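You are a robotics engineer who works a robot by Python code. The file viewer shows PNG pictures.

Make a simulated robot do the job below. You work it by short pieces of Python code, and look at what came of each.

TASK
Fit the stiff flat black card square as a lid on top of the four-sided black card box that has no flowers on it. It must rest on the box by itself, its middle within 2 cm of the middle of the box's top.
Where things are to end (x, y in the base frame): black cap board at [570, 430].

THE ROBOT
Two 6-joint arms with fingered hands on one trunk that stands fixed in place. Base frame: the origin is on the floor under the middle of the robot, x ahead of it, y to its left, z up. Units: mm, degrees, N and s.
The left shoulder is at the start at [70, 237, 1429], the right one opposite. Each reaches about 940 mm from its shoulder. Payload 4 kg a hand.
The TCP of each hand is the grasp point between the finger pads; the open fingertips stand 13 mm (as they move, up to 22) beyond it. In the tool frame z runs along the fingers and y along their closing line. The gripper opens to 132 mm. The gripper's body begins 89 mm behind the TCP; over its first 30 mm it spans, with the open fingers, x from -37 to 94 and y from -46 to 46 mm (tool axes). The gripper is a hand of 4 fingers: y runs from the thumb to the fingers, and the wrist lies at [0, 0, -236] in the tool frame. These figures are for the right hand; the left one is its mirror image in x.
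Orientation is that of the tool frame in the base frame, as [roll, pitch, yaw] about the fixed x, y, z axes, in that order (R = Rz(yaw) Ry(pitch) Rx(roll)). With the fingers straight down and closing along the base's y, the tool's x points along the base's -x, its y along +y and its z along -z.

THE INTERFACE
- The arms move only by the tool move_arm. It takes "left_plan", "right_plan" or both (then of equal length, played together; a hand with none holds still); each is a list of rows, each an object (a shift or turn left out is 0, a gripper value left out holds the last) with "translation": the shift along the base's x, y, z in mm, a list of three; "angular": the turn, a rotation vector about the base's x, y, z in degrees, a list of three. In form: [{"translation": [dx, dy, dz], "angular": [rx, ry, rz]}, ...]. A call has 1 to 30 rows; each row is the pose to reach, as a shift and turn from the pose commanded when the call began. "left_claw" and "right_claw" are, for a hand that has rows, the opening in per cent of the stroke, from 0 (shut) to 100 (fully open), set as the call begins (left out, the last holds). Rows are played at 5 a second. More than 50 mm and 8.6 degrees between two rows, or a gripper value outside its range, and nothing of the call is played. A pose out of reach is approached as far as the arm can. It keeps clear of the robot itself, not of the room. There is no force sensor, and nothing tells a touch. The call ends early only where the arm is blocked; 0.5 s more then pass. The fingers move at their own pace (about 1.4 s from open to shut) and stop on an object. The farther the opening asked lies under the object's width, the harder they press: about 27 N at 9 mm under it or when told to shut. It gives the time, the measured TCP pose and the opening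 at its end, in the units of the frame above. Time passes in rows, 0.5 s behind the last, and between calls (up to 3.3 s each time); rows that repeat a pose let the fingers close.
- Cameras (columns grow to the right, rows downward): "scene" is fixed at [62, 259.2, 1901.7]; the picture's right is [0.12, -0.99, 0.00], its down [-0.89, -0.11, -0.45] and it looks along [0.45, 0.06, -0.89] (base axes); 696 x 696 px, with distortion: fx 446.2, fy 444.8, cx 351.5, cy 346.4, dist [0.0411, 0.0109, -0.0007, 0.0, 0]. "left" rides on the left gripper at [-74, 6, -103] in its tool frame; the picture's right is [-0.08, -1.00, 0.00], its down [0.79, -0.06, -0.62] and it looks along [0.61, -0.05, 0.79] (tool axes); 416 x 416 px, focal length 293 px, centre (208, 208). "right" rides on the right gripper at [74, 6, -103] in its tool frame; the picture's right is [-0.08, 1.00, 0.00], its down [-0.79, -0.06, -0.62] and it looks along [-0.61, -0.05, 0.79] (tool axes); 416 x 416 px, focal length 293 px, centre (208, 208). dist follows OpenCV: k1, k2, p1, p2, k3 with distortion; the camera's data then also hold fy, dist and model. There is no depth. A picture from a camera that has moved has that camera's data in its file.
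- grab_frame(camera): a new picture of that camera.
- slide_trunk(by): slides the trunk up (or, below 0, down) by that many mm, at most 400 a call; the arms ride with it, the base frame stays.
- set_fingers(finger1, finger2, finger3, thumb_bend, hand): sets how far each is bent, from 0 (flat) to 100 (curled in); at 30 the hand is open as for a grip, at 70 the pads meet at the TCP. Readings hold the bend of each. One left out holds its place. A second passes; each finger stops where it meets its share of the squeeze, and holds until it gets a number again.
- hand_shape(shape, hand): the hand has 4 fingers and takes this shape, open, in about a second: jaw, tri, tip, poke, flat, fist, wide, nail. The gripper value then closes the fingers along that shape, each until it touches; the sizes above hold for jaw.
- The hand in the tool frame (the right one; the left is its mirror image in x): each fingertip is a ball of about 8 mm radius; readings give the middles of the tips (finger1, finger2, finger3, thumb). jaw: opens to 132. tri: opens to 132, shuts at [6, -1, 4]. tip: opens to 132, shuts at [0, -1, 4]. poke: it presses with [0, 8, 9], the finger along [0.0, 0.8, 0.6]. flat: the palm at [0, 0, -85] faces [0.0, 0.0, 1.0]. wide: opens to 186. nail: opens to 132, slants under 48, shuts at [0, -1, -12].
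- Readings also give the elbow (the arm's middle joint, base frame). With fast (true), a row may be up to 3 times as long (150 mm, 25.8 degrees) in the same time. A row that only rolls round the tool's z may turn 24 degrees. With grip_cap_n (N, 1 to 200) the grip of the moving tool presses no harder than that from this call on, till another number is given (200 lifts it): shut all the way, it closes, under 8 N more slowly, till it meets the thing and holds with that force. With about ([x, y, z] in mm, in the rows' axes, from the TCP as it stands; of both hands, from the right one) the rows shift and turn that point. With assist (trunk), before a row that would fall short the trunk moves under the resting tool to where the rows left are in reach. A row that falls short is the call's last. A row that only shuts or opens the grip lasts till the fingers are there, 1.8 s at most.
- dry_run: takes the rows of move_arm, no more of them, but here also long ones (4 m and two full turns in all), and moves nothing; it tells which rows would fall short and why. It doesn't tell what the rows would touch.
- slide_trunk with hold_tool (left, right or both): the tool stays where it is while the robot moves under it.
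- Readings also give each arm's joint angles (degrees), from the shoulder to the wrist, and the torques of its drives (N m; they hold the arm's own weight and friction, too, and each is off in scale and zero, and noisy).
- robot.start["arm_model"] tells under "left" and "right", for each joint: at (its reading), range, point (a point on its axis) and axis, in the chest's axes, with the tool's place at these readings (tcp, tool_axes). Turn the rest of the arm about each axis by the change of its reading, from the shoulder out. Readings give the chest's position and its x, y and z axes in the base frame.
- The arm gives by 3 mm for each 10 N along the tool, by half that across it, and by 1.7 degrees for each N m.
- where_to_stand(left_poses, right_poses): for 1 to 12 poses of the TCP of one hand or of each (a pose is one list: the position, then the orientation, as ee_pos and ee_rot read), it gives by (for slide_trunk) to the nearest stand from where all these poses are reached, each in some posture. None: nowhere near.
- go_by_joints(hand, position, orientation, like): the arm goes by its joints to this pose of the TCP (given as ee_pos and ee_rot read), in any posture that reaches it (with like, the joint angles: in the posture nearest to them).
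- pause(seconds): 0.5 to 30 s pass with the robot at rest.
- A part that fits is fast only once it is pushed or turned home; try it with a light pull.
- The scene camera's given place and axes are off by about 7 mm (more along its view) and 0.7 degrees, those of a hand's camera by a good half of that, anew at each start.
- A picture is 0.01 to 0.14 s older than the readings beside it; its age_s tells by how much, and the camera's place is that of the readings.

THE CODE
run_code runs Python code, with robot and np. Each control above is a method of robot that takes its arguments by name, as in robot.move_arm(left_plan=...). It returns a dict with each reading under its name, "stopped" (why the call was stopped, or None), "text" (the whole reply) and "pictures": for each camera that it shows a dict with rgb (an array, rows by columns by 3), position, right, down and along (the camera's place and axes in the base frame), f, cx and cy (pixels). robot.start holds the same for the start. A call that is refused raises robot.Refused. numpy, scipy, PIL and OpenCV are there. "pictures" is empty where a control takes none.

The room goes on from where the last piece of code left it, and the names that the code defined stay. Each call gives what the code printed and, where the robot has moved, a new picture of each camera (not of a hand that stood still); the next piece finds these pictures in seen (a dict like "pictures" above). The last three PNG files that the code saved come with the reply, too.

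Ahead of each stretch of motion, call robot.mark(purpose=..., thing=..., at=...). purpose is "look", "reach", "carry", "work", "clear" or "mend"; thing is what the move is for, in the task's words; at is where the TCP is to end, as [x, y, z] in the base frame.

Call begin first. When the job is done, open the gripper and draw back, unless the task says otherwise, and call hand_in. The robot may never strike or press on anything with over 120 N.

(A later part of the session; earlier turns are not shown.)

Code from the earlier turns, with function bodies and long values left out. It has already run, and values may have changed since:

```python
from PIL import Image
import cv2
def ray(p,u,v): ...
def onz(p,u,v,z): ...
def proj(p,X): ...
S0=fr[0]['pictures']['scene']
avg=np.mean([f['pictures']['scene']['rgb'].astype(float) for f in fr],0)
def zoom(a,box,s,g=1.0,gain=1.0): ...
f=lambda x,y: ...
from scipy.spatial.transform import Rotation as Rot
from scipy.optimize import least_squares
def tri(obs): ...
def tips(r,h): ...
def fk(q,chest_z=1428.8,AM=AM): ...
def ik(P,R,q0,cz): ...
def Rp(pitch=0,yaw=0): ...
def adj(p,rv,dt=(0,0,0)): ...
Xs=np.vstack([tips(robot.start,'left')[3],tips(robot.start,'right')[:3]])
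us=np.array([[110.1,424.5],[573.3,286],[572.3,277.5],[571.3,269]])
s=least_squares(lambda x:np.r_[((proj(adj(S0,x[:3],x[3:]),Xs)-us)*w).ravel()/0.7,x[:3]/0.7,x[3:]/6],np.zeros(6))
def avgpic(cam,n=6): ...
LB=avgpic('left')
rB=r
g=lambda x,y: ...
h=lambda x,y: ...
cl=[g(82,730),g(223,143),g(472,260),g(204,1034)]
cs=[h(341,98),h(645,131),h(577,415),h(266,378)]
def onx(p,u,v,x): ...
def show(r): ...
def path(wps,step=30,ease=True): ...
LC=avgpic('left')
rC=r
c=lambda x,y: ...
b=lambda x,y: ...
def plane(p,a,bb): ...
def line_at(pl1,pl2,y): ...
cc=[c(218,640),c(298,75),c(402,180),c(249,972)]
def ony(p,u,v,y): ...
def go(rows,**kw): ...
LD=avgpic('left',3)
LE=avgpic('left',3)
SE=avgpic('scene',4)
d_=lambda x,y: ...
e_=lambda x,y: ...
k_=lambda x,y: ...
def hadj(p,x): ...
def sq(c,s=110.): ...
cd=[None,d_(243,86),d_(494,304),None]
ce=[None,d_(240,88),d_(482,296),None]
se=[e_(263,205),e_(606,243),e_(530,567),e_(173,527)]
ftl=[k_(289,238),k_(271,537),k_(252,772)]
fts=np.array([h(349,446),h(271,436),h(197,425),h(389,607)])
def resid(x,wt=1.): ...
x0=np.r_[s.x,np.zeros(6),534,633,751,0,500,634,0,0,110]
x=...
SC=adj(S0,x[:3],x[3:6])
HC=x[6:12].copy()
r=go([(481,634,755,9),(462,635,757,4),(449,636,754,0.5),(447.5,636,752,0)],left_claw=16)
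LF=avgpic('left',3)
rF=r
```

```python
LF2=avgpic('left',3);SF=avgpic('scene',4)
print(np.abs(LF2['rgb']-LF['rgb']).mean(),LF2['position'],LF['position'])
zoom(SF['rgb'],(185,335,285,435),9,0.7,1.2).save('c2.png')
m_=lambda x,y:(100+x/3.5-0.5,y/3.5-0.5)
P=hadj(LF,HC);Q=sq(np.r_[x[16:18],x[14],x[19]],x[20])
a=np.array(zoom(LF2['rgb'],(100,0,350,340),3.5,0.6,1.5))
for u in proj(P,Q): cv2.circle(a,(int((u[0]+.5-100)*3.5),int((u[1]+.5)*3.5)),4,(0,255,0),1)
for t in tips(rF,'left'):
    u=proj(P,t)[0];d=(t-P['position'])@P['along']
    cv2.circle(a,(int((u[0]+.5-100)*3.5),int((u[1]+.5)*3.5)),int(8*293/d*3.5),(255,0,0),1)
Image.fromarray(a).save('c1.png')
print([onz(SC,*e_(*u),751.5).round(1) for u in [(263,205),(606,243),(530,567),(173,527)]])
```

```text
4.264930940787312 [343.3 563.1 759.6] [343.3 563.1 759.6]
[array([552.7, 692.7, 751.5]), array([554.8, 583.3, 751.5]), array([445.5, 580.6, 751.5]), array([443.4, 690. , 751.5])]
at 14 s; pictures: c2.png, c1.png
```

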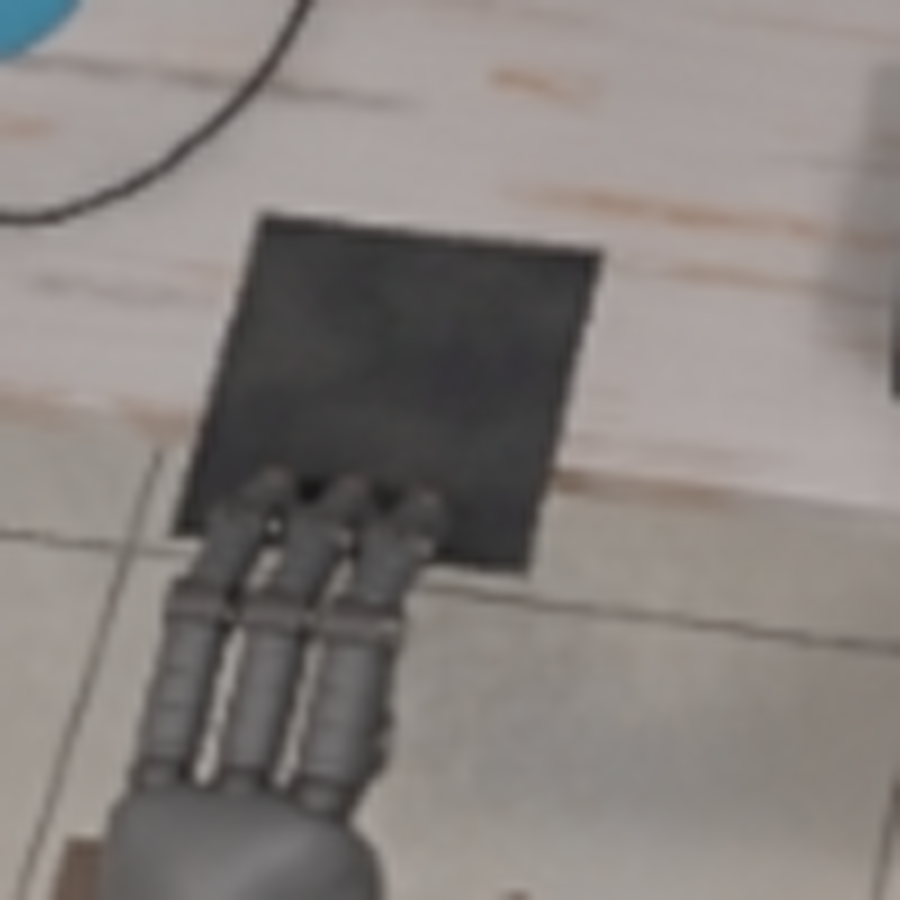

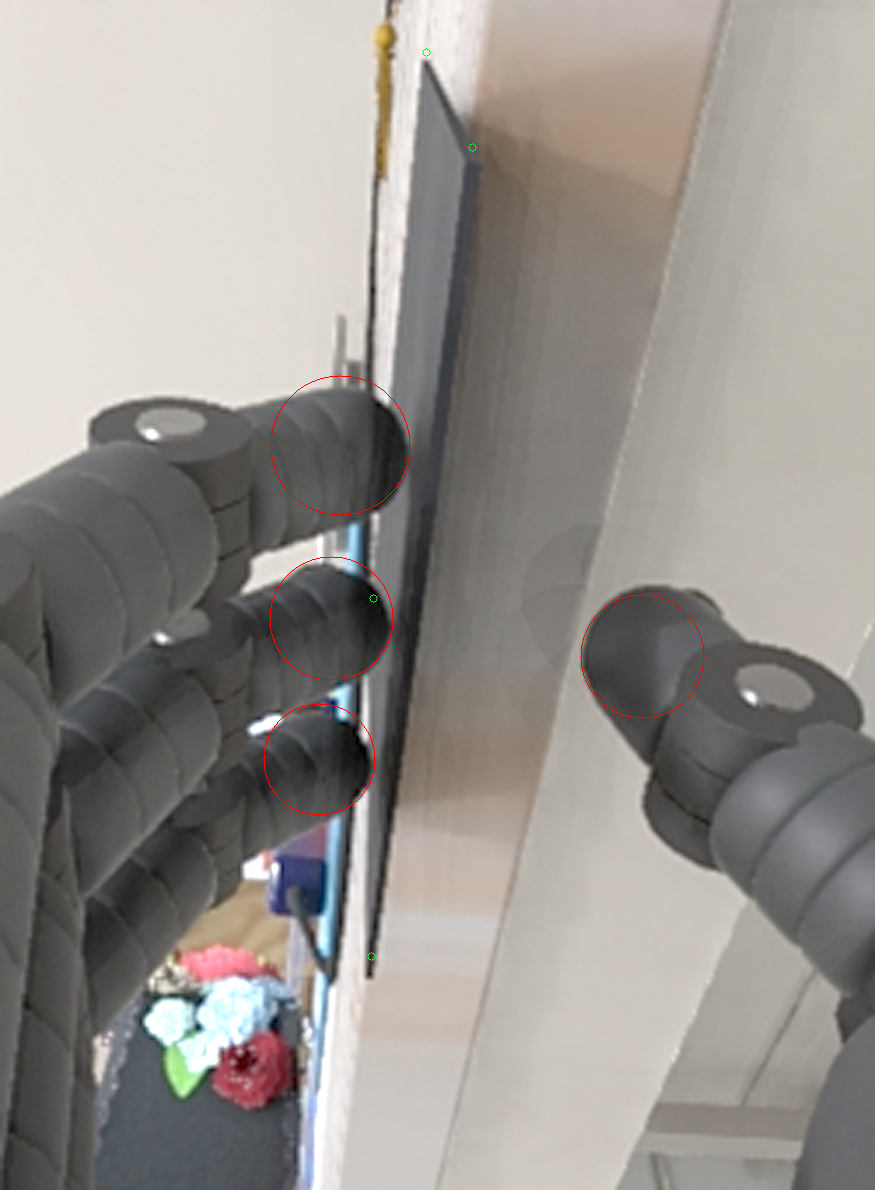

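```python
r=go([(447.5,636,751,0)]*4,left_claw=0)
LG=avgpic('left',3);rG=r;zoom(LG['rgb'],(100,0,350,340),3.5,0.6,1.5).save('c1.png')
```

```text
None {'ee_pos': [448.2, 636.7, 750.7], 'ee_rot': [90.1, 0.2, 89.8], 'finger_gap': 0.0, 'shape': 'jaw', 'bend': [71.0, 71.0, 71.0, 69.0], 'fingertips': [[-22.6, 4.0, 5.8], [0.3, 4.6, 5.1], [22.7, 4.9, 6.1], [-0.2, -13.2, 4.0]], 'joint angles': [-15.5, 41.6, 0.0, 49.6, 12.6, 52.8, 33.0], 'joint torques': [4.06, 16.77, -1.3, 3.48, 0.23, 0.99, 0.09], 'elbow': [29.6, 474.5, 992.1]}
[[453.9 614.1 754.8]
 [453.3 637.  755.3]
 [454.4 659.4 755.5]
 [452.2 636.4 737.5]]
at 15 s; pictures: scene, left, c1.png
```

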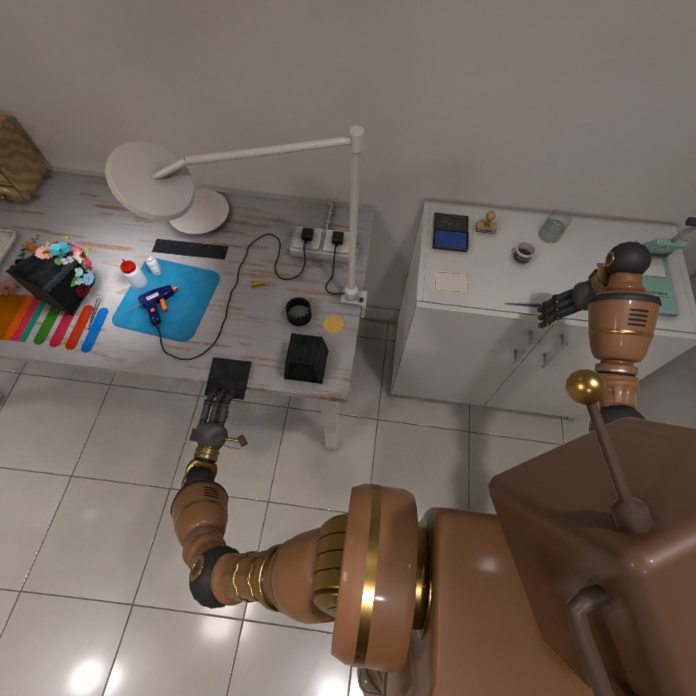

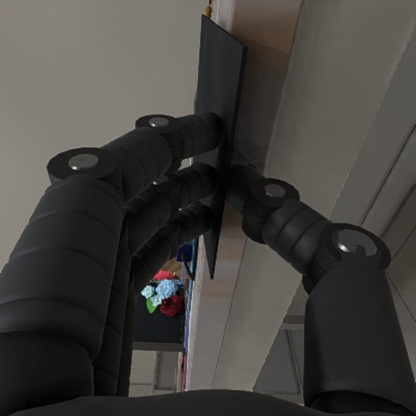

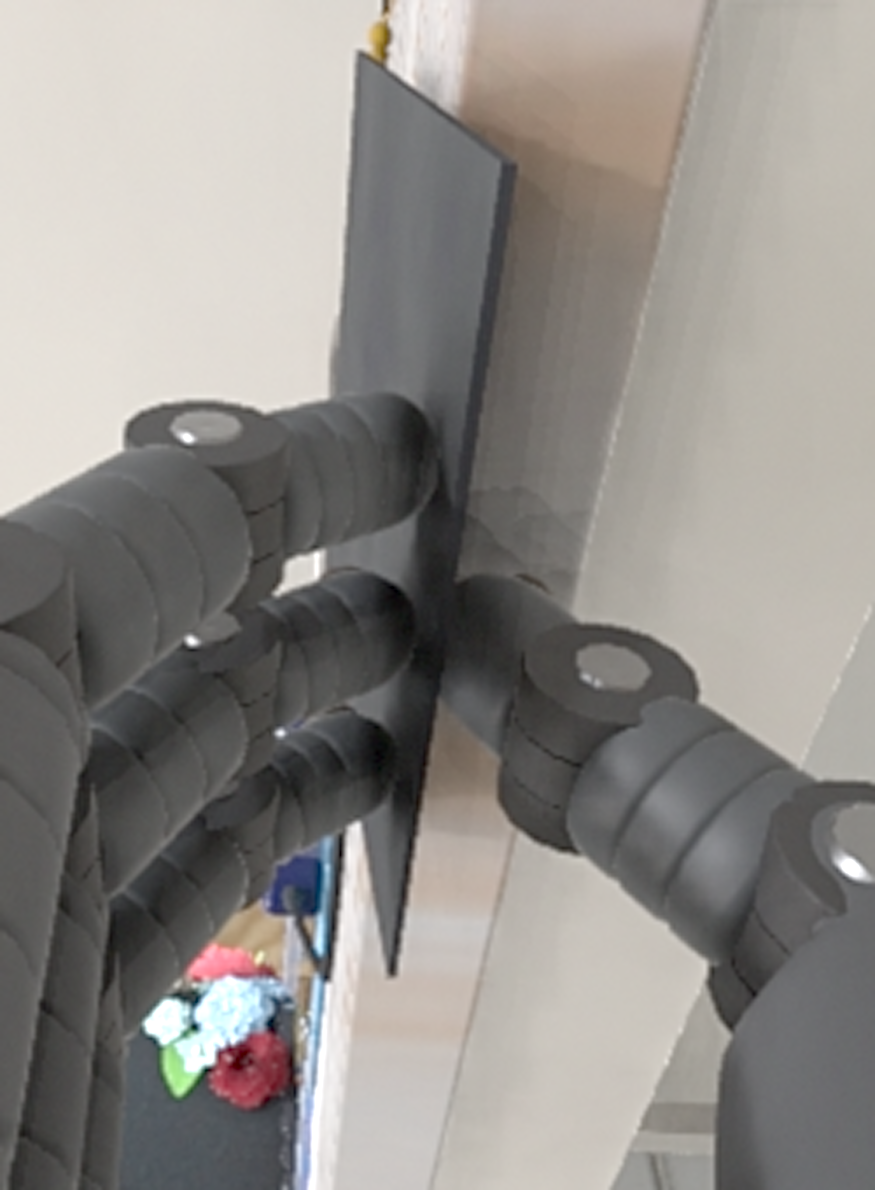

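```python
robot.mark(purpose='carry',thing='black card square',at=[510,430,852])
r=go([(447.5,636,757,0),(447.5,636,768,0),(448,635,785,0),(449,632,803,0)])
LH=avgpic('left',3);rH=r;zoom(LH['rgb'],(100,0,350,340),3.5,0.6,1.5).save('c1.png')
SH=avgpic('scene',4);zoom(SH['rgb'],(175,325,275,425),9,0.7,1.2).save('c2.png')
```

```text
None {'ee_pos': [449.5, 633.3, 803.2], 'ee_rot': [89.9, 0.1, 89.9], 'finger_gap': 0.0, 'shape': 'jaw', 'bend': [72.0, 72.0, 72.0, 68.0], 'fingertips': [[-23.3, 2.6, 4.4], [0.2, 3.3, 3.6], [22.5, 3.0, 5.2], [-0.5, -9.9, 2.3]], 'joint angles': [-26.5, 49.1, 0.0, 65.9, 28.0, 45.9, 25.6], 'joint torques': [3.82, 15.66, -1.32, 2.99, 0.09, 1.11, 0.12], 'elbow': [-8.1, 509.0, 1035.0]}
[[453.9 610.  805.8]
 [453.1 633.5 806.5]
 [454.7 655.8 806.2]
 [451.8 632.8 793.3]]
at 17 s; pictures: scene, left, c1.png, c2.png
```

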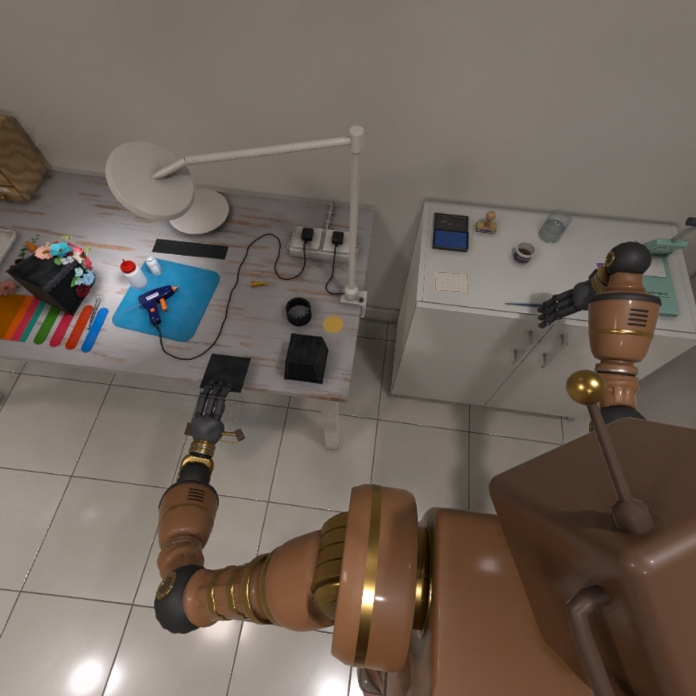

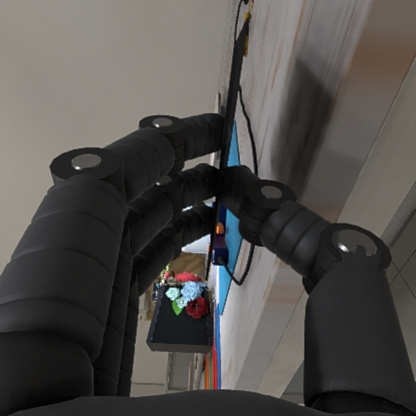

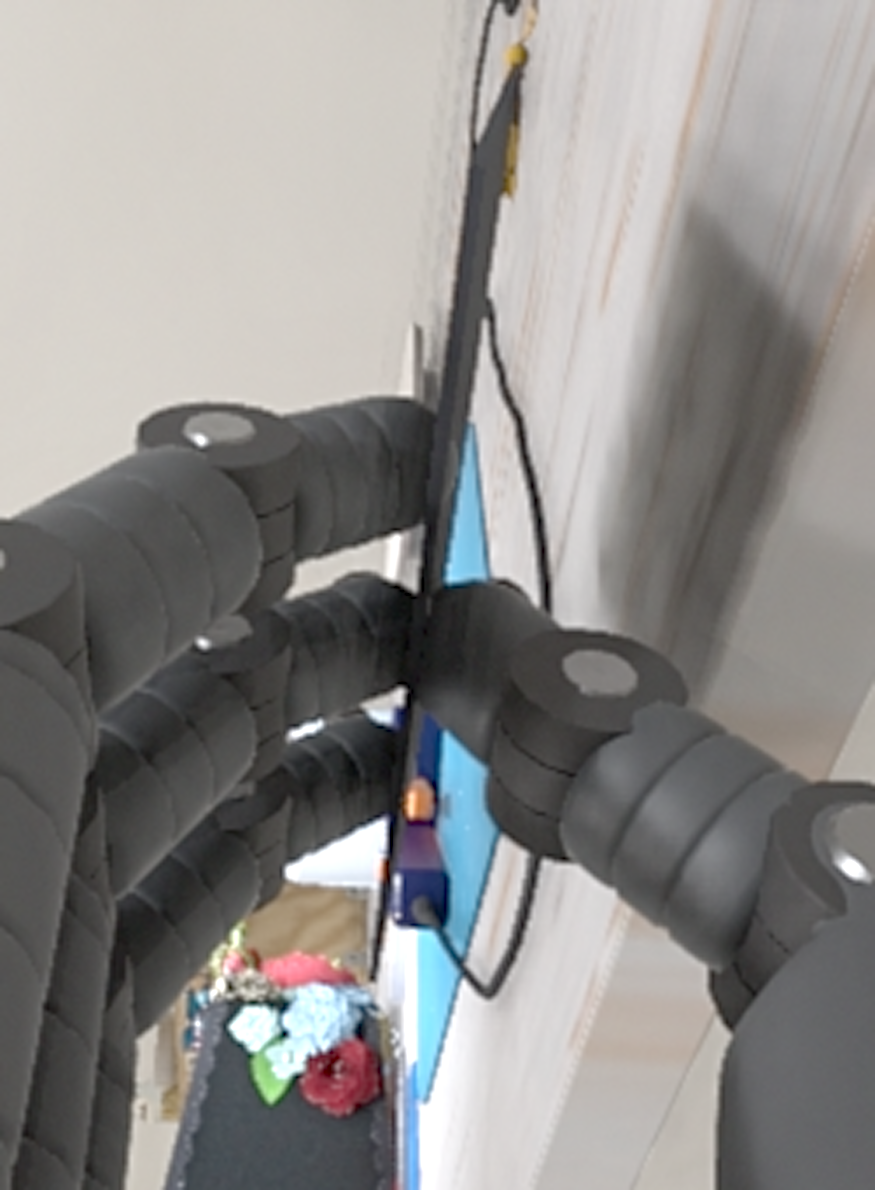

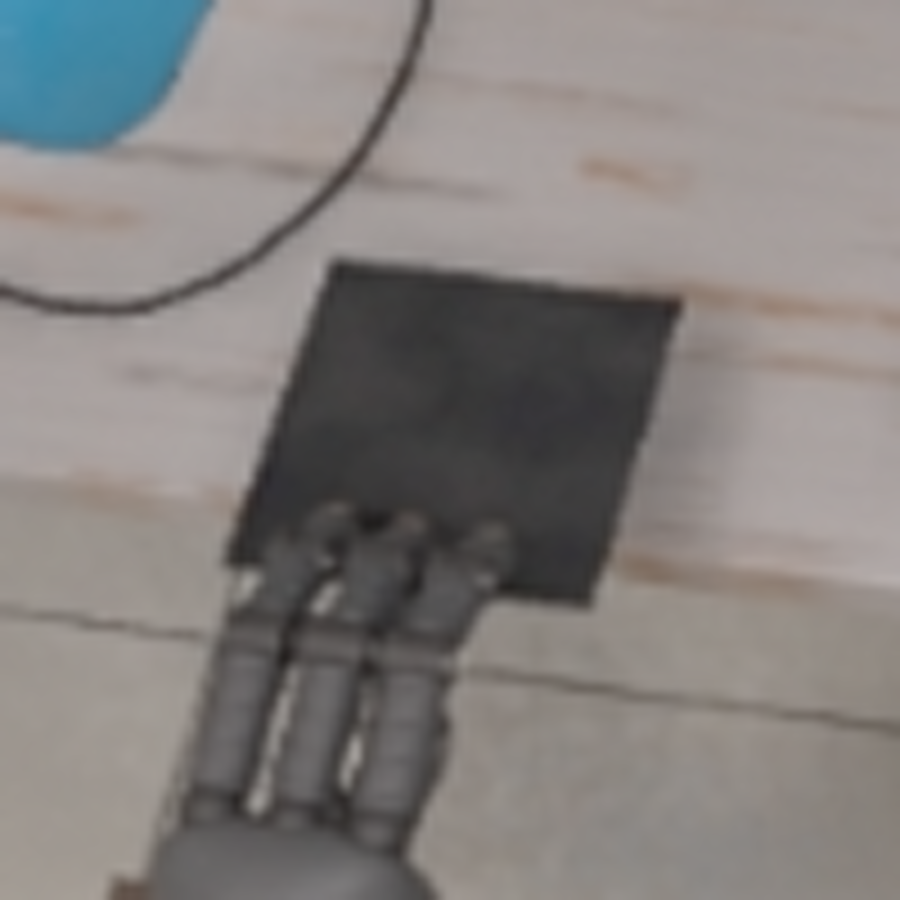

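```python
n_=lambda x,y:(175+x/9-0.5,325+y/9-0.5)
def cardfit(SPts,L,LPts,x0):
    def corners(z):
        R=Rot.from_euler('xyz',z[3:],degrees=True).as_matrix()
        return np.array([[1,1,0],[1,-1,0],[-1,-1,0],[-1,1,0]])*109.5/2@R.T+z[:3]
    def res(z):
        Q=corners(z);out=[]
        A=proj(SC,Q);B=proj(hadj(L,HC),Q)
        for i in range(4):
            if SPts[i] is not None: out.append((A[i]-SPts[i])/.4)
            if LPts[i] is not None: out.append((B[i]-LPts[i])/1.2)
        return np.concatenate(out)
    o=least_squares(res,x0);return o.x,corners(o.x),o.fun.round(1)
z,Q,fu=cardfit([n_(331,259),n_(686,299),n_(592,607),n_(223,564)],LH,[None,m_(520,63),m_(475,160),m_(372,982)],[497,633,795,0,8,1])
print(z.round(1),Q.round(1),fu)
Rh=Rot.from_euler('xyz',rH['left_ee_rot'],degrees=True).as_matrix()
Qt=(Q-rH['left_ee_pos'])@Rh;print(Qt.round(1))
# box from the scene picture
t_=lambda x,y:(275+x/16-0.5,325+y/16-0.5)
btop=[t_(266,128),t_(756,188),t_(655,640),t_(168,575)];bbot=[None,t_(862,402),t_(765,945),t_(143,865)]
def boxc(b):
    return sq([b[0],b[1],b[2],b[3]],b[4]),sq([b[0],b[1],750.3,b[3]],b[5])
def bres(b):
    T,B=boxc(b);T=proj(SC,T);B=proj(SC,B)
    return np.r_[((T-btop)*np.array([1,1,.4,.6])[:,None]).ravel(),(B[1:]-bbot[1:]).ravel()]
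ob=least_squares(bres,[570,430,850,0,82,106]);print(ob.x.round(1),ob.fun.round(1))
for P,pt in [((450,600,840),-3),((455,530,875),-6),((465,450,885),-8),((480,430,880),-8),((515,430,852),-8)]:
    qa,e=ik(np.array(P,float),Rp(pt),[-25,45,0,70,30,45,20],1258.2);print(P,qa.round(),round(e,1))
```

```text
[ 4.953e+02  6.335e+02  7.957e+02 -1.000e-01  8.100e+00  9.000e-01] [[548.6 689.1 787.9]
 [550.4 579.6 788.1]
 [442.  577.9 803.5]
 [440.2 687.4 803.3]] [-0.1 -0.4 -0.9 -0.5  0.5 -0.7 -0.3  0.1 -0.  -0.3 -1.   0.3  0.2  0.1]
[[ 56.  -15.4  99. ]
 [-53.5 -15.3 101. ]
 [-55.4   0.2  -7.4]
 [ 54.    0.2  -9.4]]
[ 5.701e+02  4.294e+02  8.498e+02 -2.000e-01  8.340e+01  1.088e+02] [ 0.  -0.   0.   0.2  0.4 -0.1 -0.1 -0.2 -0.1 -0.3 -0.3  0.2  0.2  0.1]
(450, 600, 840) [-34.  53.   0.  79.  43.  45.  13.] 0.0
(455, 530, 875) [-39.  53.   0.  94.  56.  43.  -4.] 0.0
(465, 450, 885) [-37.  43.   0. 103.  54.  36. -15.] 0.0
(480, 430, 880) [-33.  38.   0. 102.  49.  32. -14.] 0.0
(515, 430, 852) [-25.  32.   0.  94.  35.  29.  -4.] 0.0
at 17 s; pictures: none, as the robot has not moved
```

```python
robot.mark(purpose='carry',thing='black card square',at=[506,430,853])
r=go([(450,624,820,-1),(451,607,843,-3),(454,581,864,-5),(458,548,878,-7),(464,512,884,-8),(472,478,884,-8),(481,450,881,-8),(489,435,876,-8),(494,430,872,-8)])
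LI=avgpic('left',4);rI=r;zoom(LI['rgb'],(150,0,416,300),3.5,0.6,1.6).save('c1.png')
SI=avgpic('scene',4);zoom(SI['rgb'],(250,315,350,415),9,0.7,1.6).save('c2.png')
```

```text
None {'ee_pos': [493.9, 431.0, 872.0], 'ee_rot': [81.8, 0.0, 89.9], 'finger_gap': 0.0, 'shape': 'jaw', 'bend': [72.0, 72.0, 72.0, 68.0], 'fingertips': [[-23.3, 2.6, 4.4], [0.2, 3.3, 3.6], [22.7, 2.2, 5.2], [0.2, -10.9, 2.1]], 'joint angles': [-29.7, 35.7, 0.0, 99.2, 44.2, 30.8, -10.3], 'joint torques': [2.88, 9.94, -1.3, 7.31, -0.22, 1.11, 0.12], 'elbow': [-46.7, 446.3, 991.0]}
[[497.8 407.7 875.2]
 [497.  431.2 875.8]
 [498.8 453.7 874.9]
 [497.5 431.2 861.5]]
at 19 s; pictures: scene, left, c1.png, c2.png
```

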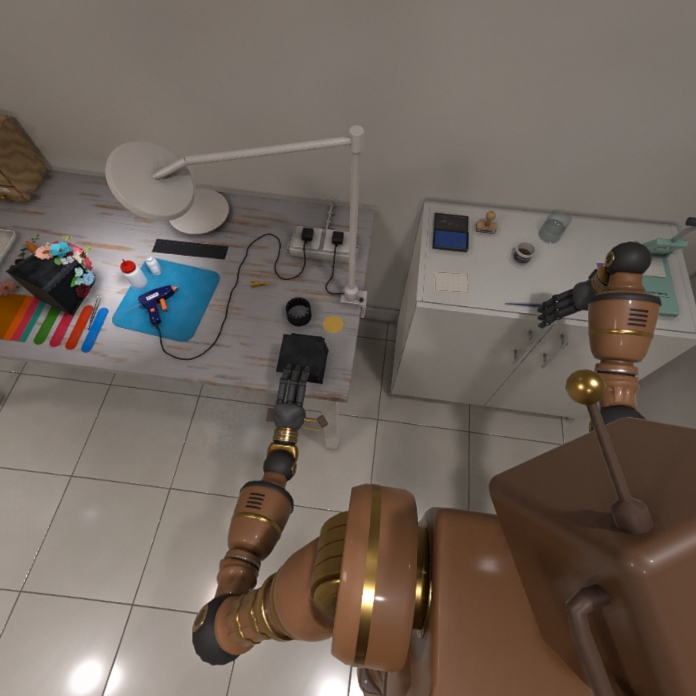

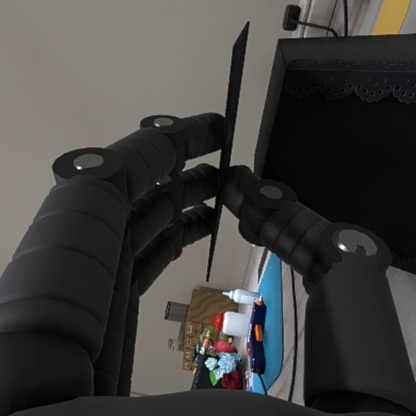

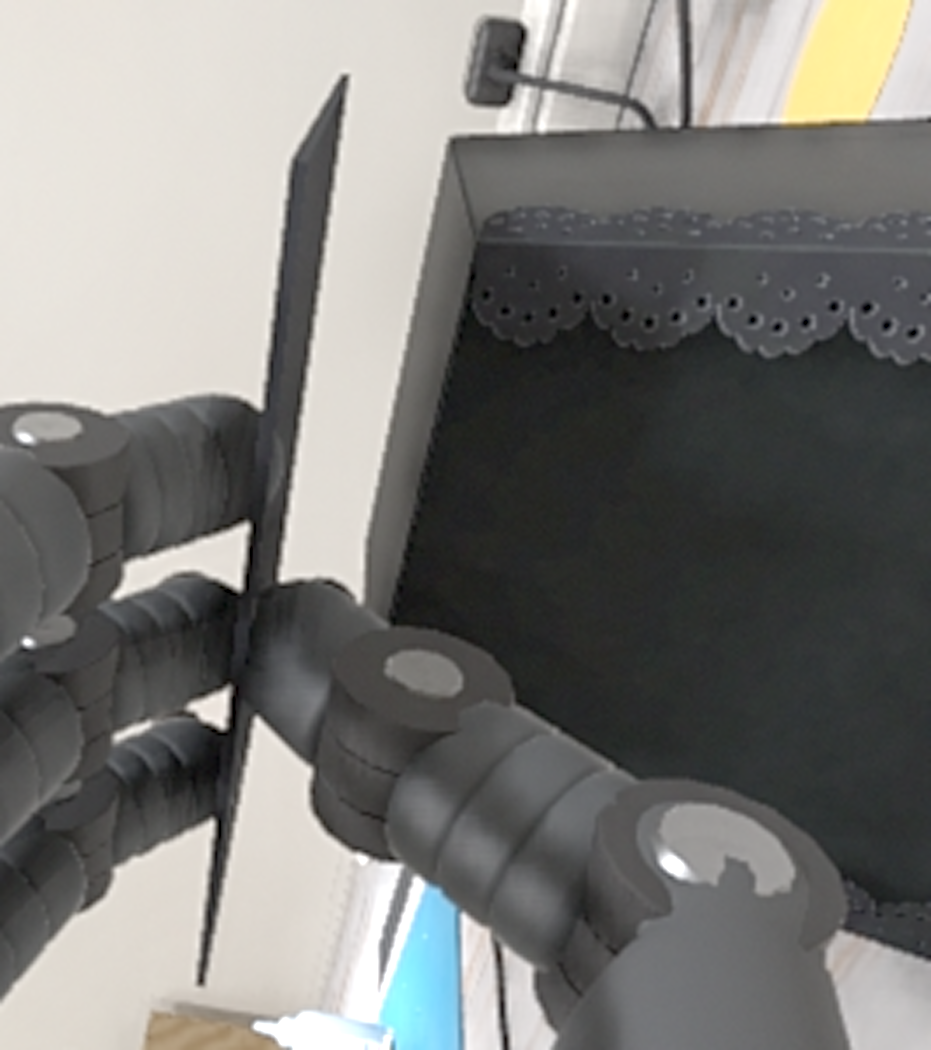

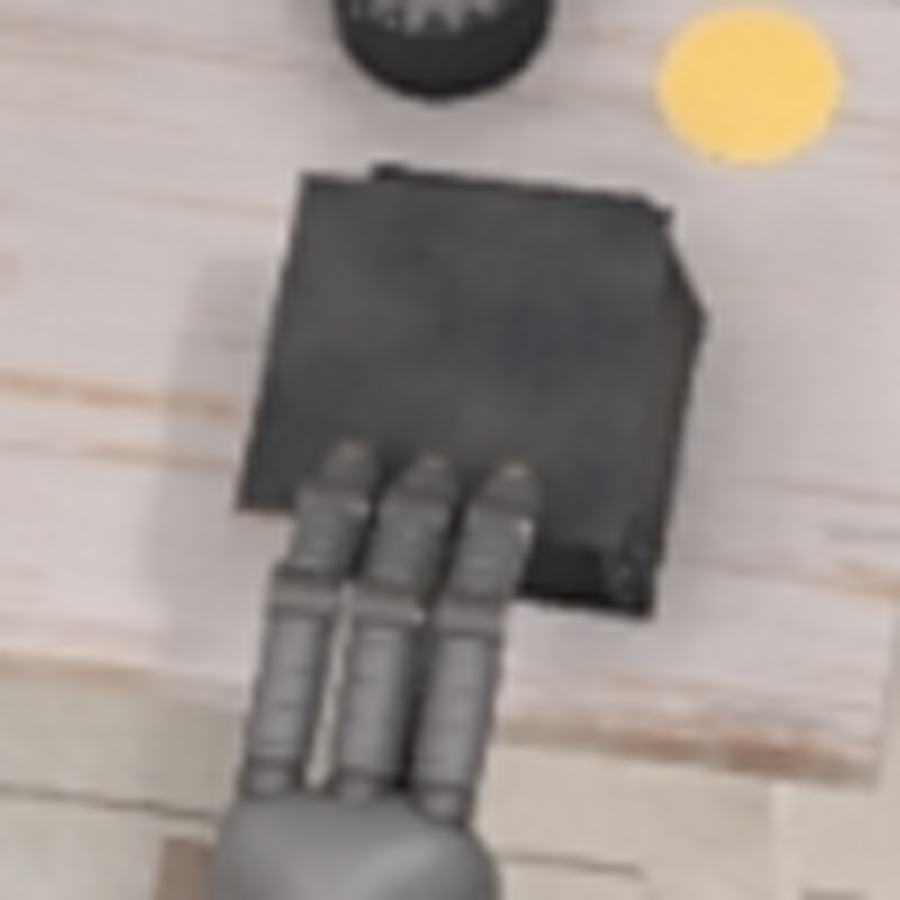

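```python
p_=lambda x,y:(150+x/3.5-0.5,y/3.5-0.5)
q_=lambda x,y:(250+x/9-0.5,315+y/9-0.5)
PI=hadj(LI,HC)
bl=[p_(366,548),p_(451,139),p_(479,240),None]
for i in range(3): print(tri([(PI,*bl[i]),(SC,*btop[i])]))
def bres2(b):
    T,B=boxc(b);U=proj(PI,T)
    return np.r_[bres(b)/.4,((U[:3]-bl[:3])*np.array([.3,1,1])[:,None]).ravel()/1.2]
ob=least_squares(bres2,ob.x);print(ob.x.round(1),ob.fun.round(1));print(boxc(ob.x)[0].round(1))
z,Q,fu=cardfit([q_(302,172),q_(672,212),None,q_(236,510)],LI,[None,p_(346,73),p_(293,162),p_(200,987)],[540,431,871,0,0,1])
np.set_printoptions(suppress=True)
print(z.round(1),Q.round(1),fu)
Rh=Rot.from_euler('xyz',rI['left_ee_rot'],degrees=True).as_matrix()
print(((Q-rI['left_ee_pos'])@Rh).round(1))
print('thumb outline',[ony(PI,*p_(*u),431).round(1) for u in [(290,581),(335,580),(388,625)]])
```

```text
(array([611.90484371, 472.40374014, 848.41852077]), [array([ 0.1, -1.4]), array([-0.4,  0.1])])
(array([613.04995522, 387.94976723, 848.02783557]), [array([-0.,  0.]), array([0., 0.])])
(array([528.10927104, 388.93753165, 848.5219795 ]), [array([-1.1,  4.1]), array([ 0.6, -0. ])])
[570.4 429.5 848.4   0.   83.9 108.9] [-0.1  0.2  0.2  0.5  1.2 -0.  -0.2 -0.1 -0.4 -1.2 -0.4  0.2  0.5  0.3
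  0.1 -0.6 -0.3 -0.4  0.   0.4]
[[612.3 471.5 848.4]
 [612.3 387.6 848.4]
 [528.4 387.5 848.4]
 [528.4 471.4 848.4]]
[542.  431.3 869.   -0.7   0.6   1.6] [[595.3 487.5 867.8]
 [598.3 378.1 869. ]
 [488.8 375.1 870.1]
 [485.8 484.6 868.9]] [ 0.1  0.7  0.1 -0.5 -0.1 -0.1  0.1  0.1 -0.7  0.5 -0.2 -0.6]
[[ 56.7 -18.6  99.6]
 [-52.7 -17.8 103. ]
 [-55.9  -1.1  -5.2]
 [ 53.5  -1.9  -8.5]]
thumb outline [array([515.5, 431. , 864.9]), array([517.7, 431. , 858.6]), array([507.7, 431. , 851. ])]
at 19 s; pictures: none, as the robot has not moved
```

```python
r=go([(499,429.3,866,-8),(504,428.8,859,-8),(506,428.7,854.5,-8),(506,428.7,852,-8)])
LJ=avgpic('left',4);rJ=r;zoom(LJ['rgb'],(150,0,416,300),3.5,0.6,1.6).save('c1.png')
```

```text
None {'ee_pos': [506.8, 428.8, 851.3], 'ee_rot': [82.2, 0.0, 90.0], 'finger_gap': 0.0, 'shape': 'jaw', 'bend': [72.0, 72.0, 72.0, 68.0], 'fingertips': [[-23.4, 2.8, 5.2], [0.2, 3.3, 3.6], [22.7, 2.2, 5.2], [0.2, -10.9, 2.1]], 'joint angles': [-25.9, 32.0, 0.0, 94.6, 35.9, 30.0, -4.7], 'joint torques': [3.46, 8.55, -1.34, 6.3, -0.25, 0.81, 0.14], 'elbow': [-37.2, 428.4, 973.4]}
[[511.6 405.4 854.8]
 [509.9 429.  855.1]
 [511.7 451.5 854.2]
 [510.4 429.  840.8]]
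at 20 s; pictures: scene, left, c1.png
```

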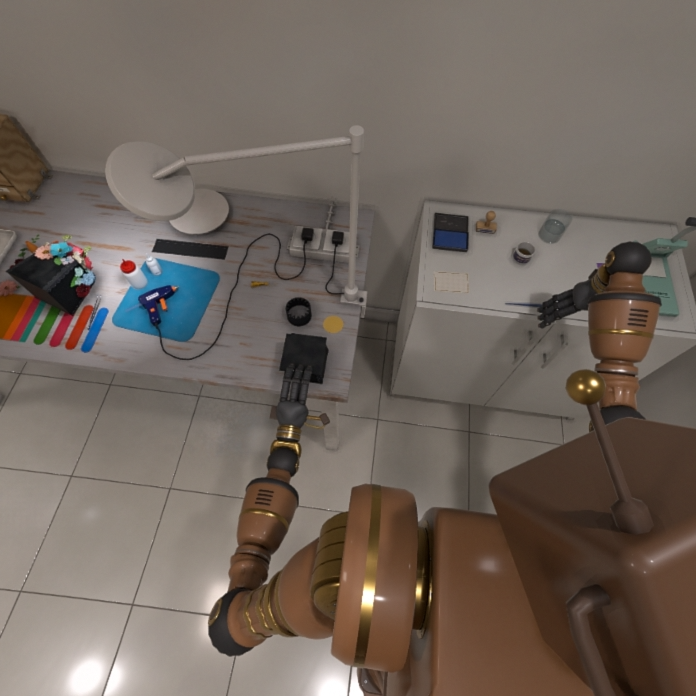

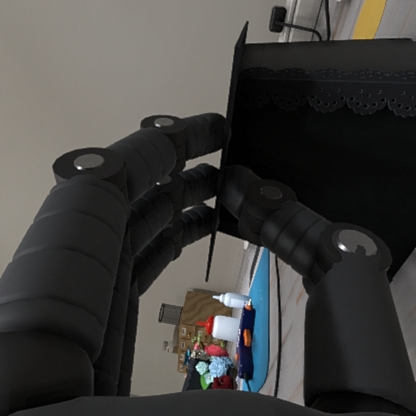

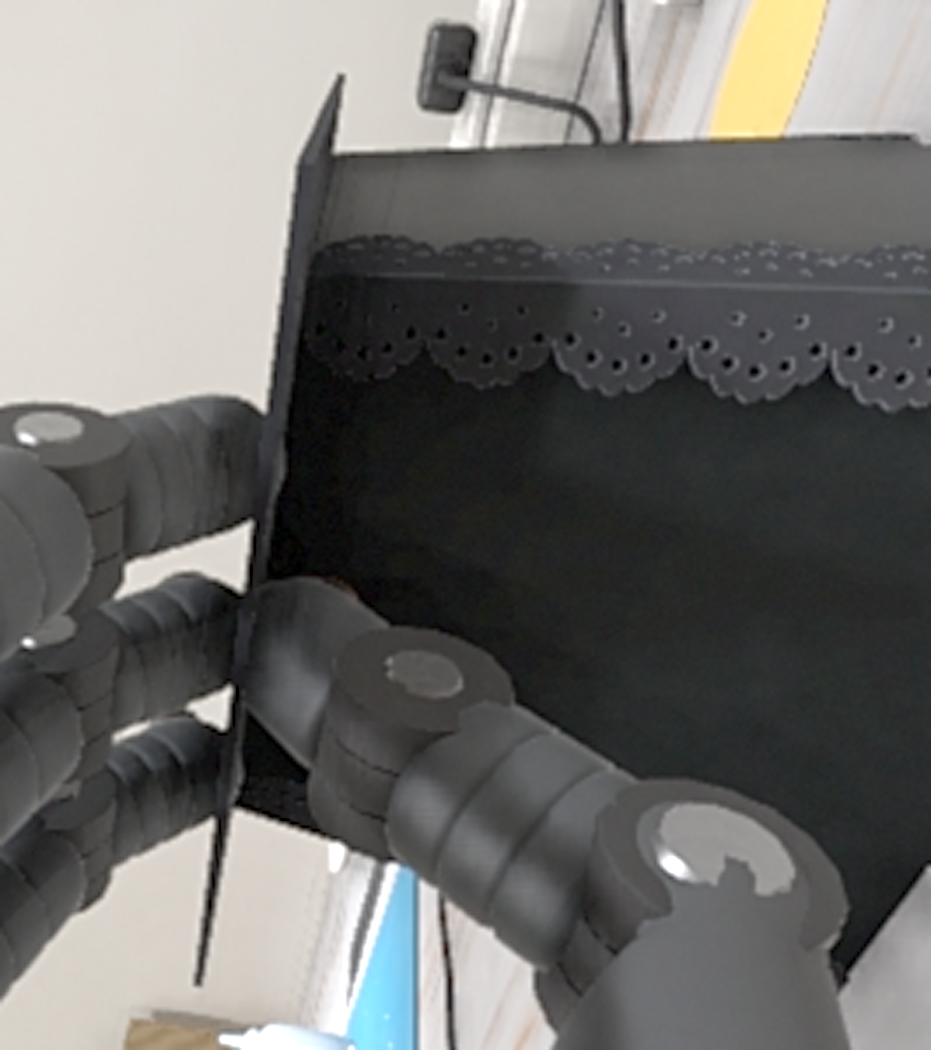

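```python
robot.mark(purpose='clear',thing='black card square',at=[482,429,850])
r=go([(506,428.7,852,-8)],left_claw=12)
LK=avgpic('left',4);rK=r;zoom(LK['rgb'],(150,0,416,300),3.5,0.6,1.6).save('c1.png')
```

```text
None {'ee_pos': [507.0, 429.0, 851.3], 'ee_rot': [82.2, 0.0, 89.9], 'finger_gap': 15.9, 'shape': 'jaw', 'bend': [65.0, 65.0, 65.0, 65.0], 'fingertips': [[-23.2, 15.3, 5.4], [-0.1, 15.5, 5.4], [22.8, 15.8, 5.4], [-0.1, -18.4, 3.3]], 'joint angles': [-25.9, 32.0, 0.0, 94.6, 35.9, 29.9, -4.7], 'joint torques': [4.0, 9.19, -1.31, 7.09, -0.23, 1.12, 0.08], 'elbow': [-37.2, 428.4, 973.4]}
[[510.2 405.8 867.2]
 [510.2 428.9 867.4]
 [510.2 451.8 867.7]
 [512.8 428.9 833.5]]
at 22 s; pictures: scene, left, c1.png
```

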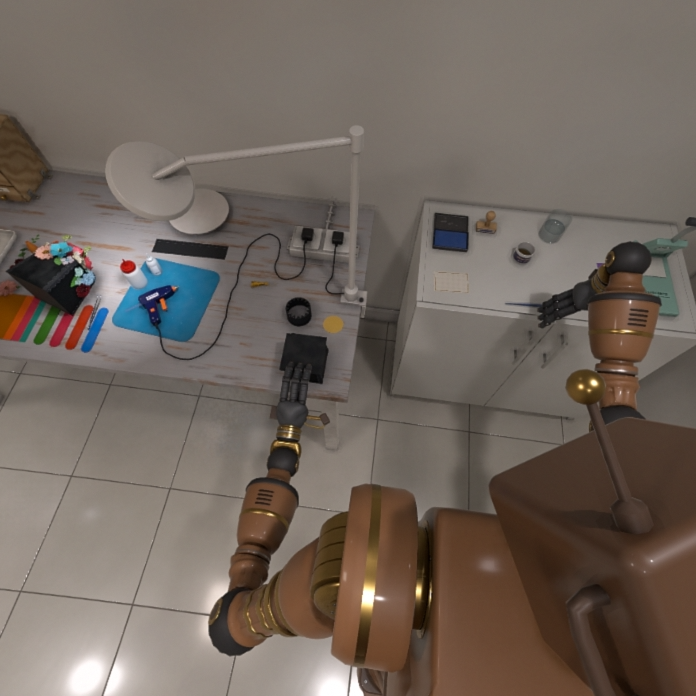

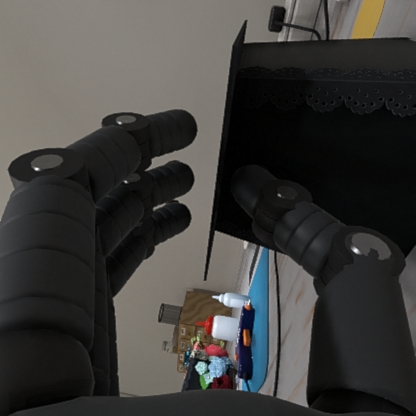

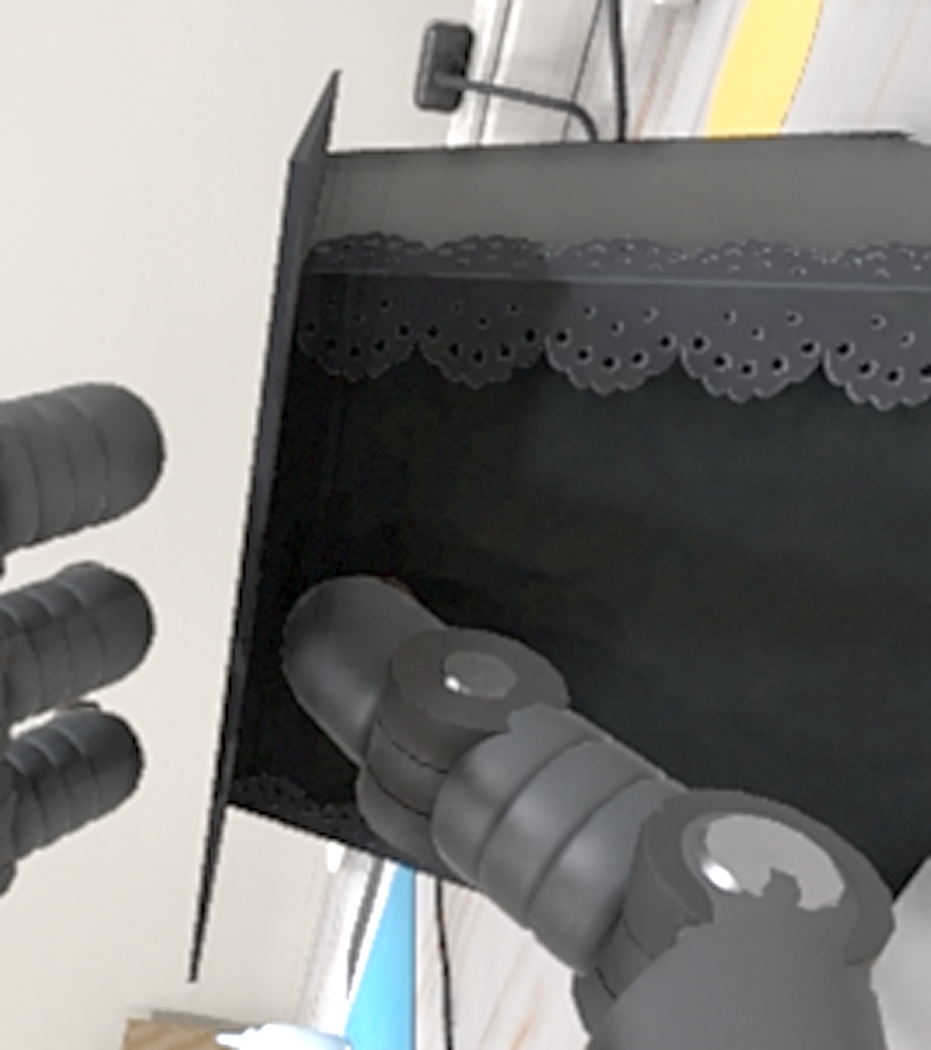

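```python
SK=avgpic('scene',4);zoom(SK['rgb'],(250,315,350,415),9,0.7,1.6).save('c2.png')
PK=hadj(LK,HC)
Qp=sq([555,429,849.5,1.6],109.5)
print(proj(PK,Qp).round(1),[p_(337,70),p_(290,160),p_(191,982)])
print(((proj(SC,Qp)+.5-[250,315])*9).round())
T,B=boxc(ob.x);print(((proj(SC,B)+.5-[250,315])*9).round())
```

```text
[[223.6 176.7]
 [245.5  20. ]
 [232.9  46.5]
 [203.9 280.7]] [(245.78571428571428, 19.5), (232.35714285714286, 45.214285714285715), (204.07142857142856, 280.07142857142856)]
[[326. 167.]
 [689. 204.]
 [639. 538.]
 [260. 499.]]
[[375. 270.]
 [709. 312.]
 [654. 622.]
 [307. 577.]]
at 22 s; pictures: c2.png
```

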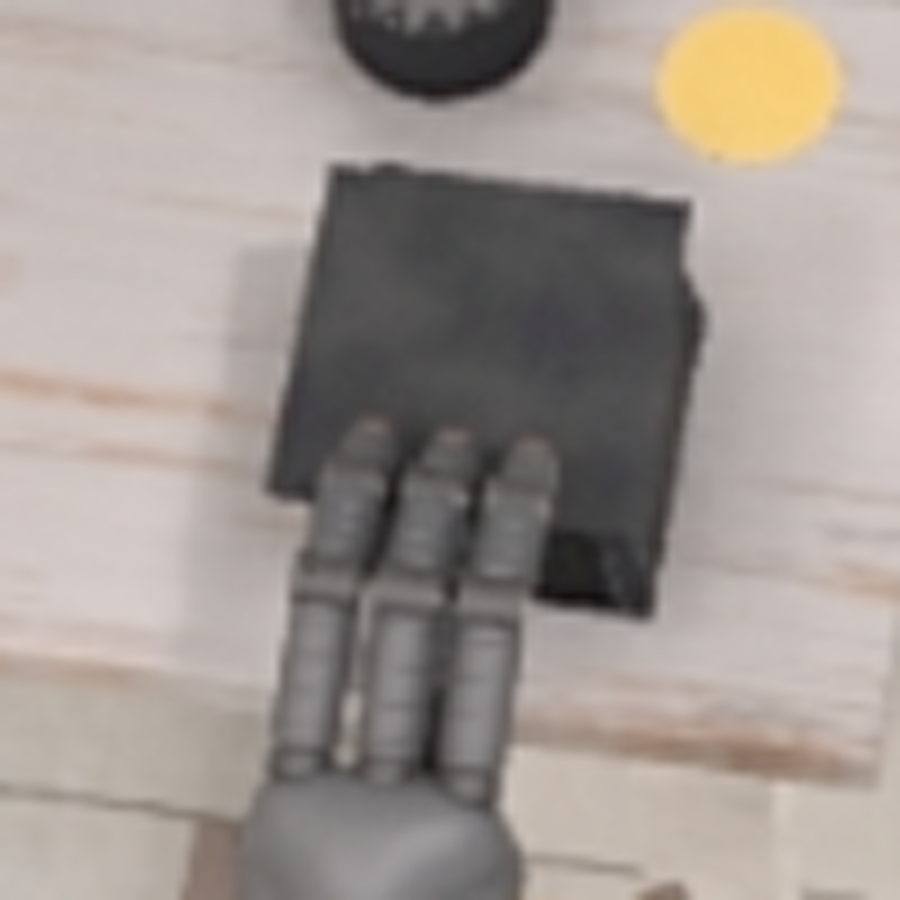

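```python
robot.mark(purpose='work',thing='black card square',at=[502,429,834])
r=go([(494,429,852,-7),(482,429,849,-5),(477,429,841,-2),(478,429,835,0),(484,429,834,0),(490,429,834,0),(495,429,834,0),(499,429,834,0),(501.5,429,834,0)])
LM=avgpic('left',4);rM=r;zoom(LM['rgb'],(130,0,396,300),3.5,0.6,1.6).save('c1.png')
SM=avgpic('scene',4);zoom(SM['rgb'],(250,315,350,415),9,0.7,1.6).save('c2.png')
```

```text
None {'ee_pos': [501.8, 430.4, 832.3], 'ee_rot': [90.0, 0.2, 89.9], 'finger_gap': 15.6, 'shape': 'jaw', 'bend': [65.0, 65.0, 65.0, 66.0], 'fingertips': [[-23.2, 15.3, 5.4], [-0.1, 15.5, 5.4], [22.8, 15.8, 5.4], [-0.1, -18.4, 3.3]], 'joint angles': [-28.3, 34.3, 0.0, 97.9, 44.7, 22.2, -11.4], 'joint torques': [3.77, 9.06, -1.27, 6.92, -0.19, 1.0, 0.02], 'elbow': [-43.2, 440.8, 981.4]}
[[507.2 407.2 847.7]
 [507.2 430.3 847.8]
 [507.2 453.2 848. ]
 [505.1 430.2 813.9]]
at 24 s; pictures: scene, left, c1.png, c2.png
```

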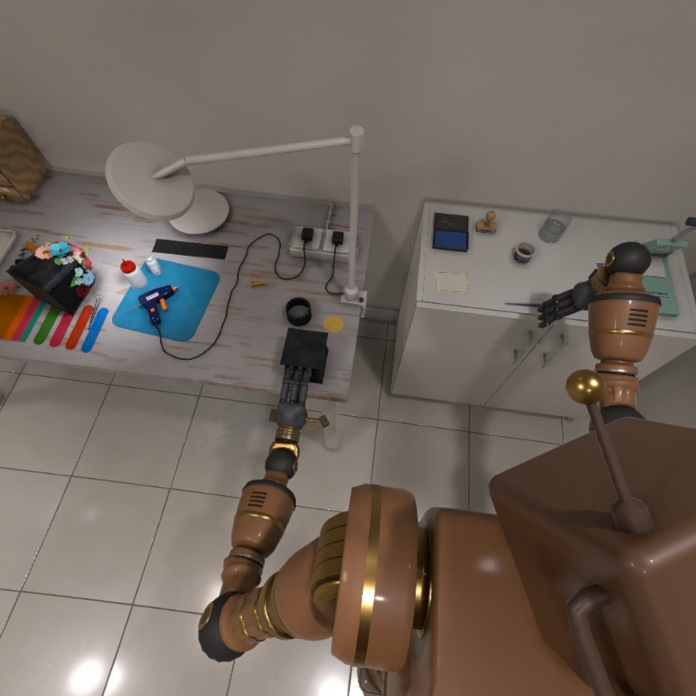

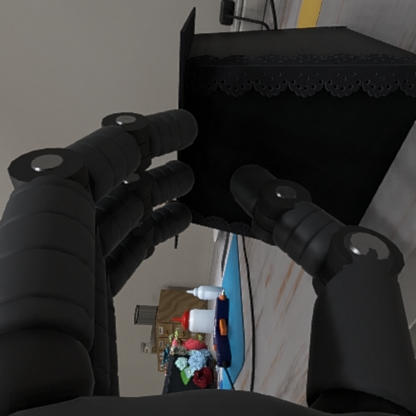

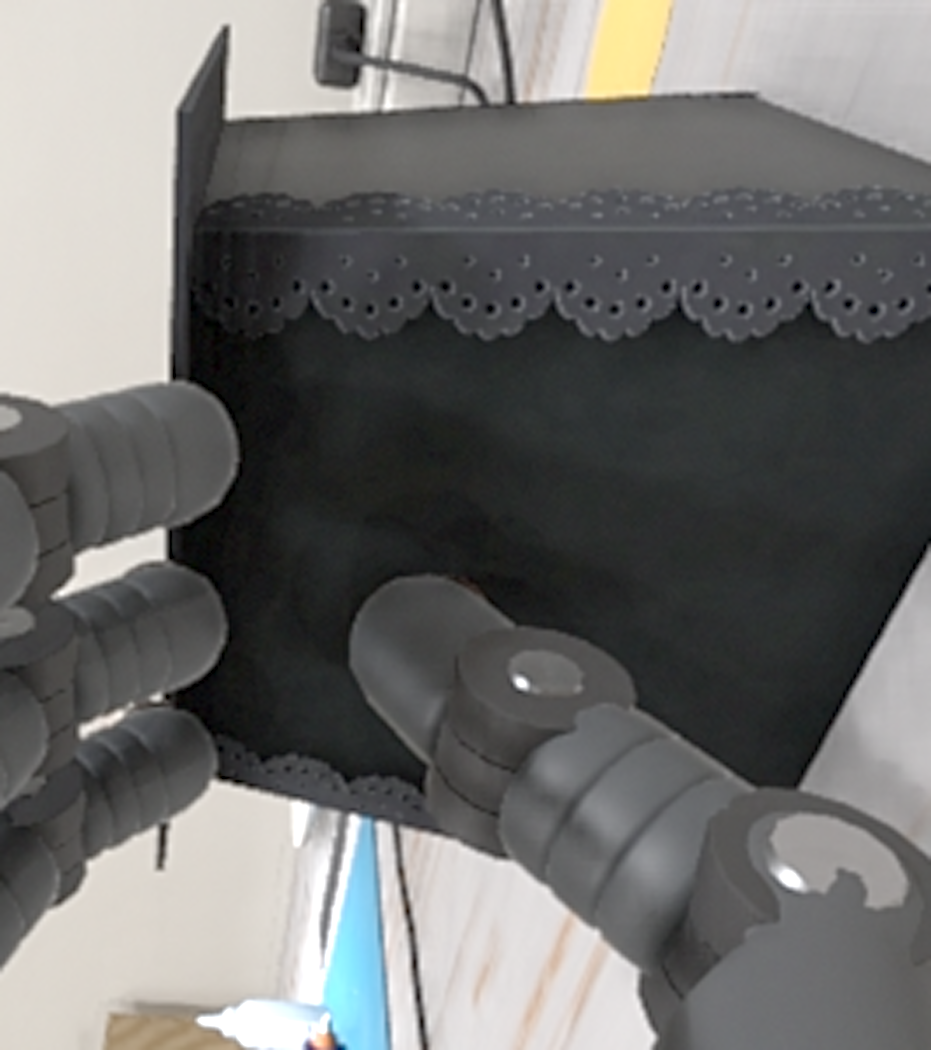

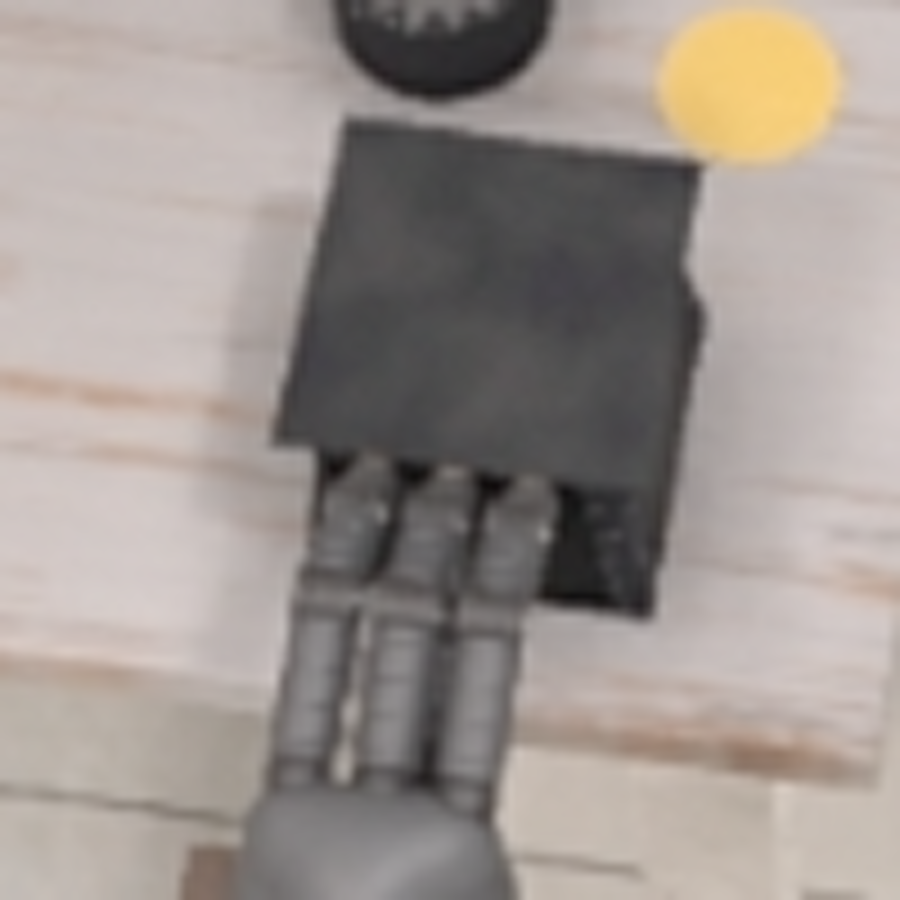

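```python
robot.mark(purpose='clear',thing='black card square',at=[400,445,850])
r=go([(490,429,834,0),(466,431,837,0),(438,436,843,0),(414,441,848,0),(400,445,850,0)],left_claw=100)
LN=avgpic('left',4);rN=r;zoom(LN['rgb'],(100,0,416,300),3,0.6,1.6).save('c1.png')
SN=avgpic('scene',6);zoom(SN['rgb'],(250,315,350,415),9,0.7,1.6).save('c2.png')
df=np.abs(SN['rgb']-avg).mean(2)
Image.fromarray(np.clip(df*4,0,255).astype('uint8')).save('c3.png')
```

```text
None {'ee_pos': [400.1, 445.5, 848.4], 'ee_rot': [90.1, 0.2, 89.9], 'finger_gap': 131.3, 'shape': 'jaw', 'bend': [30.0, 30.0, 30.0, 30.0], 'fingertips': [[-22.8, 74.0, 5.3], [0.4, 72.8, 5.4], [22.8, 74.9, 4.9], [0.6, -76.1, 3.6]], 'joint angles': [-48.1, 45.7, 0.0, 106.5, 59.6, 38.0, -18.9], 'joint torques': [-0.11, 8.05, -1.18, 5.48, -0.41, 1.07, 0.14], 'elbow': [-98.5, 492.6, 1069.4]}
[[405.5 422.9 922.5]
 [405.6 446.1 921.2]
 [405.2 468.6 923.2]
 [403.6 445.8 772.3]]
at 25 s; pictures: scene, left, c1.png, c2.png, c3.png
```

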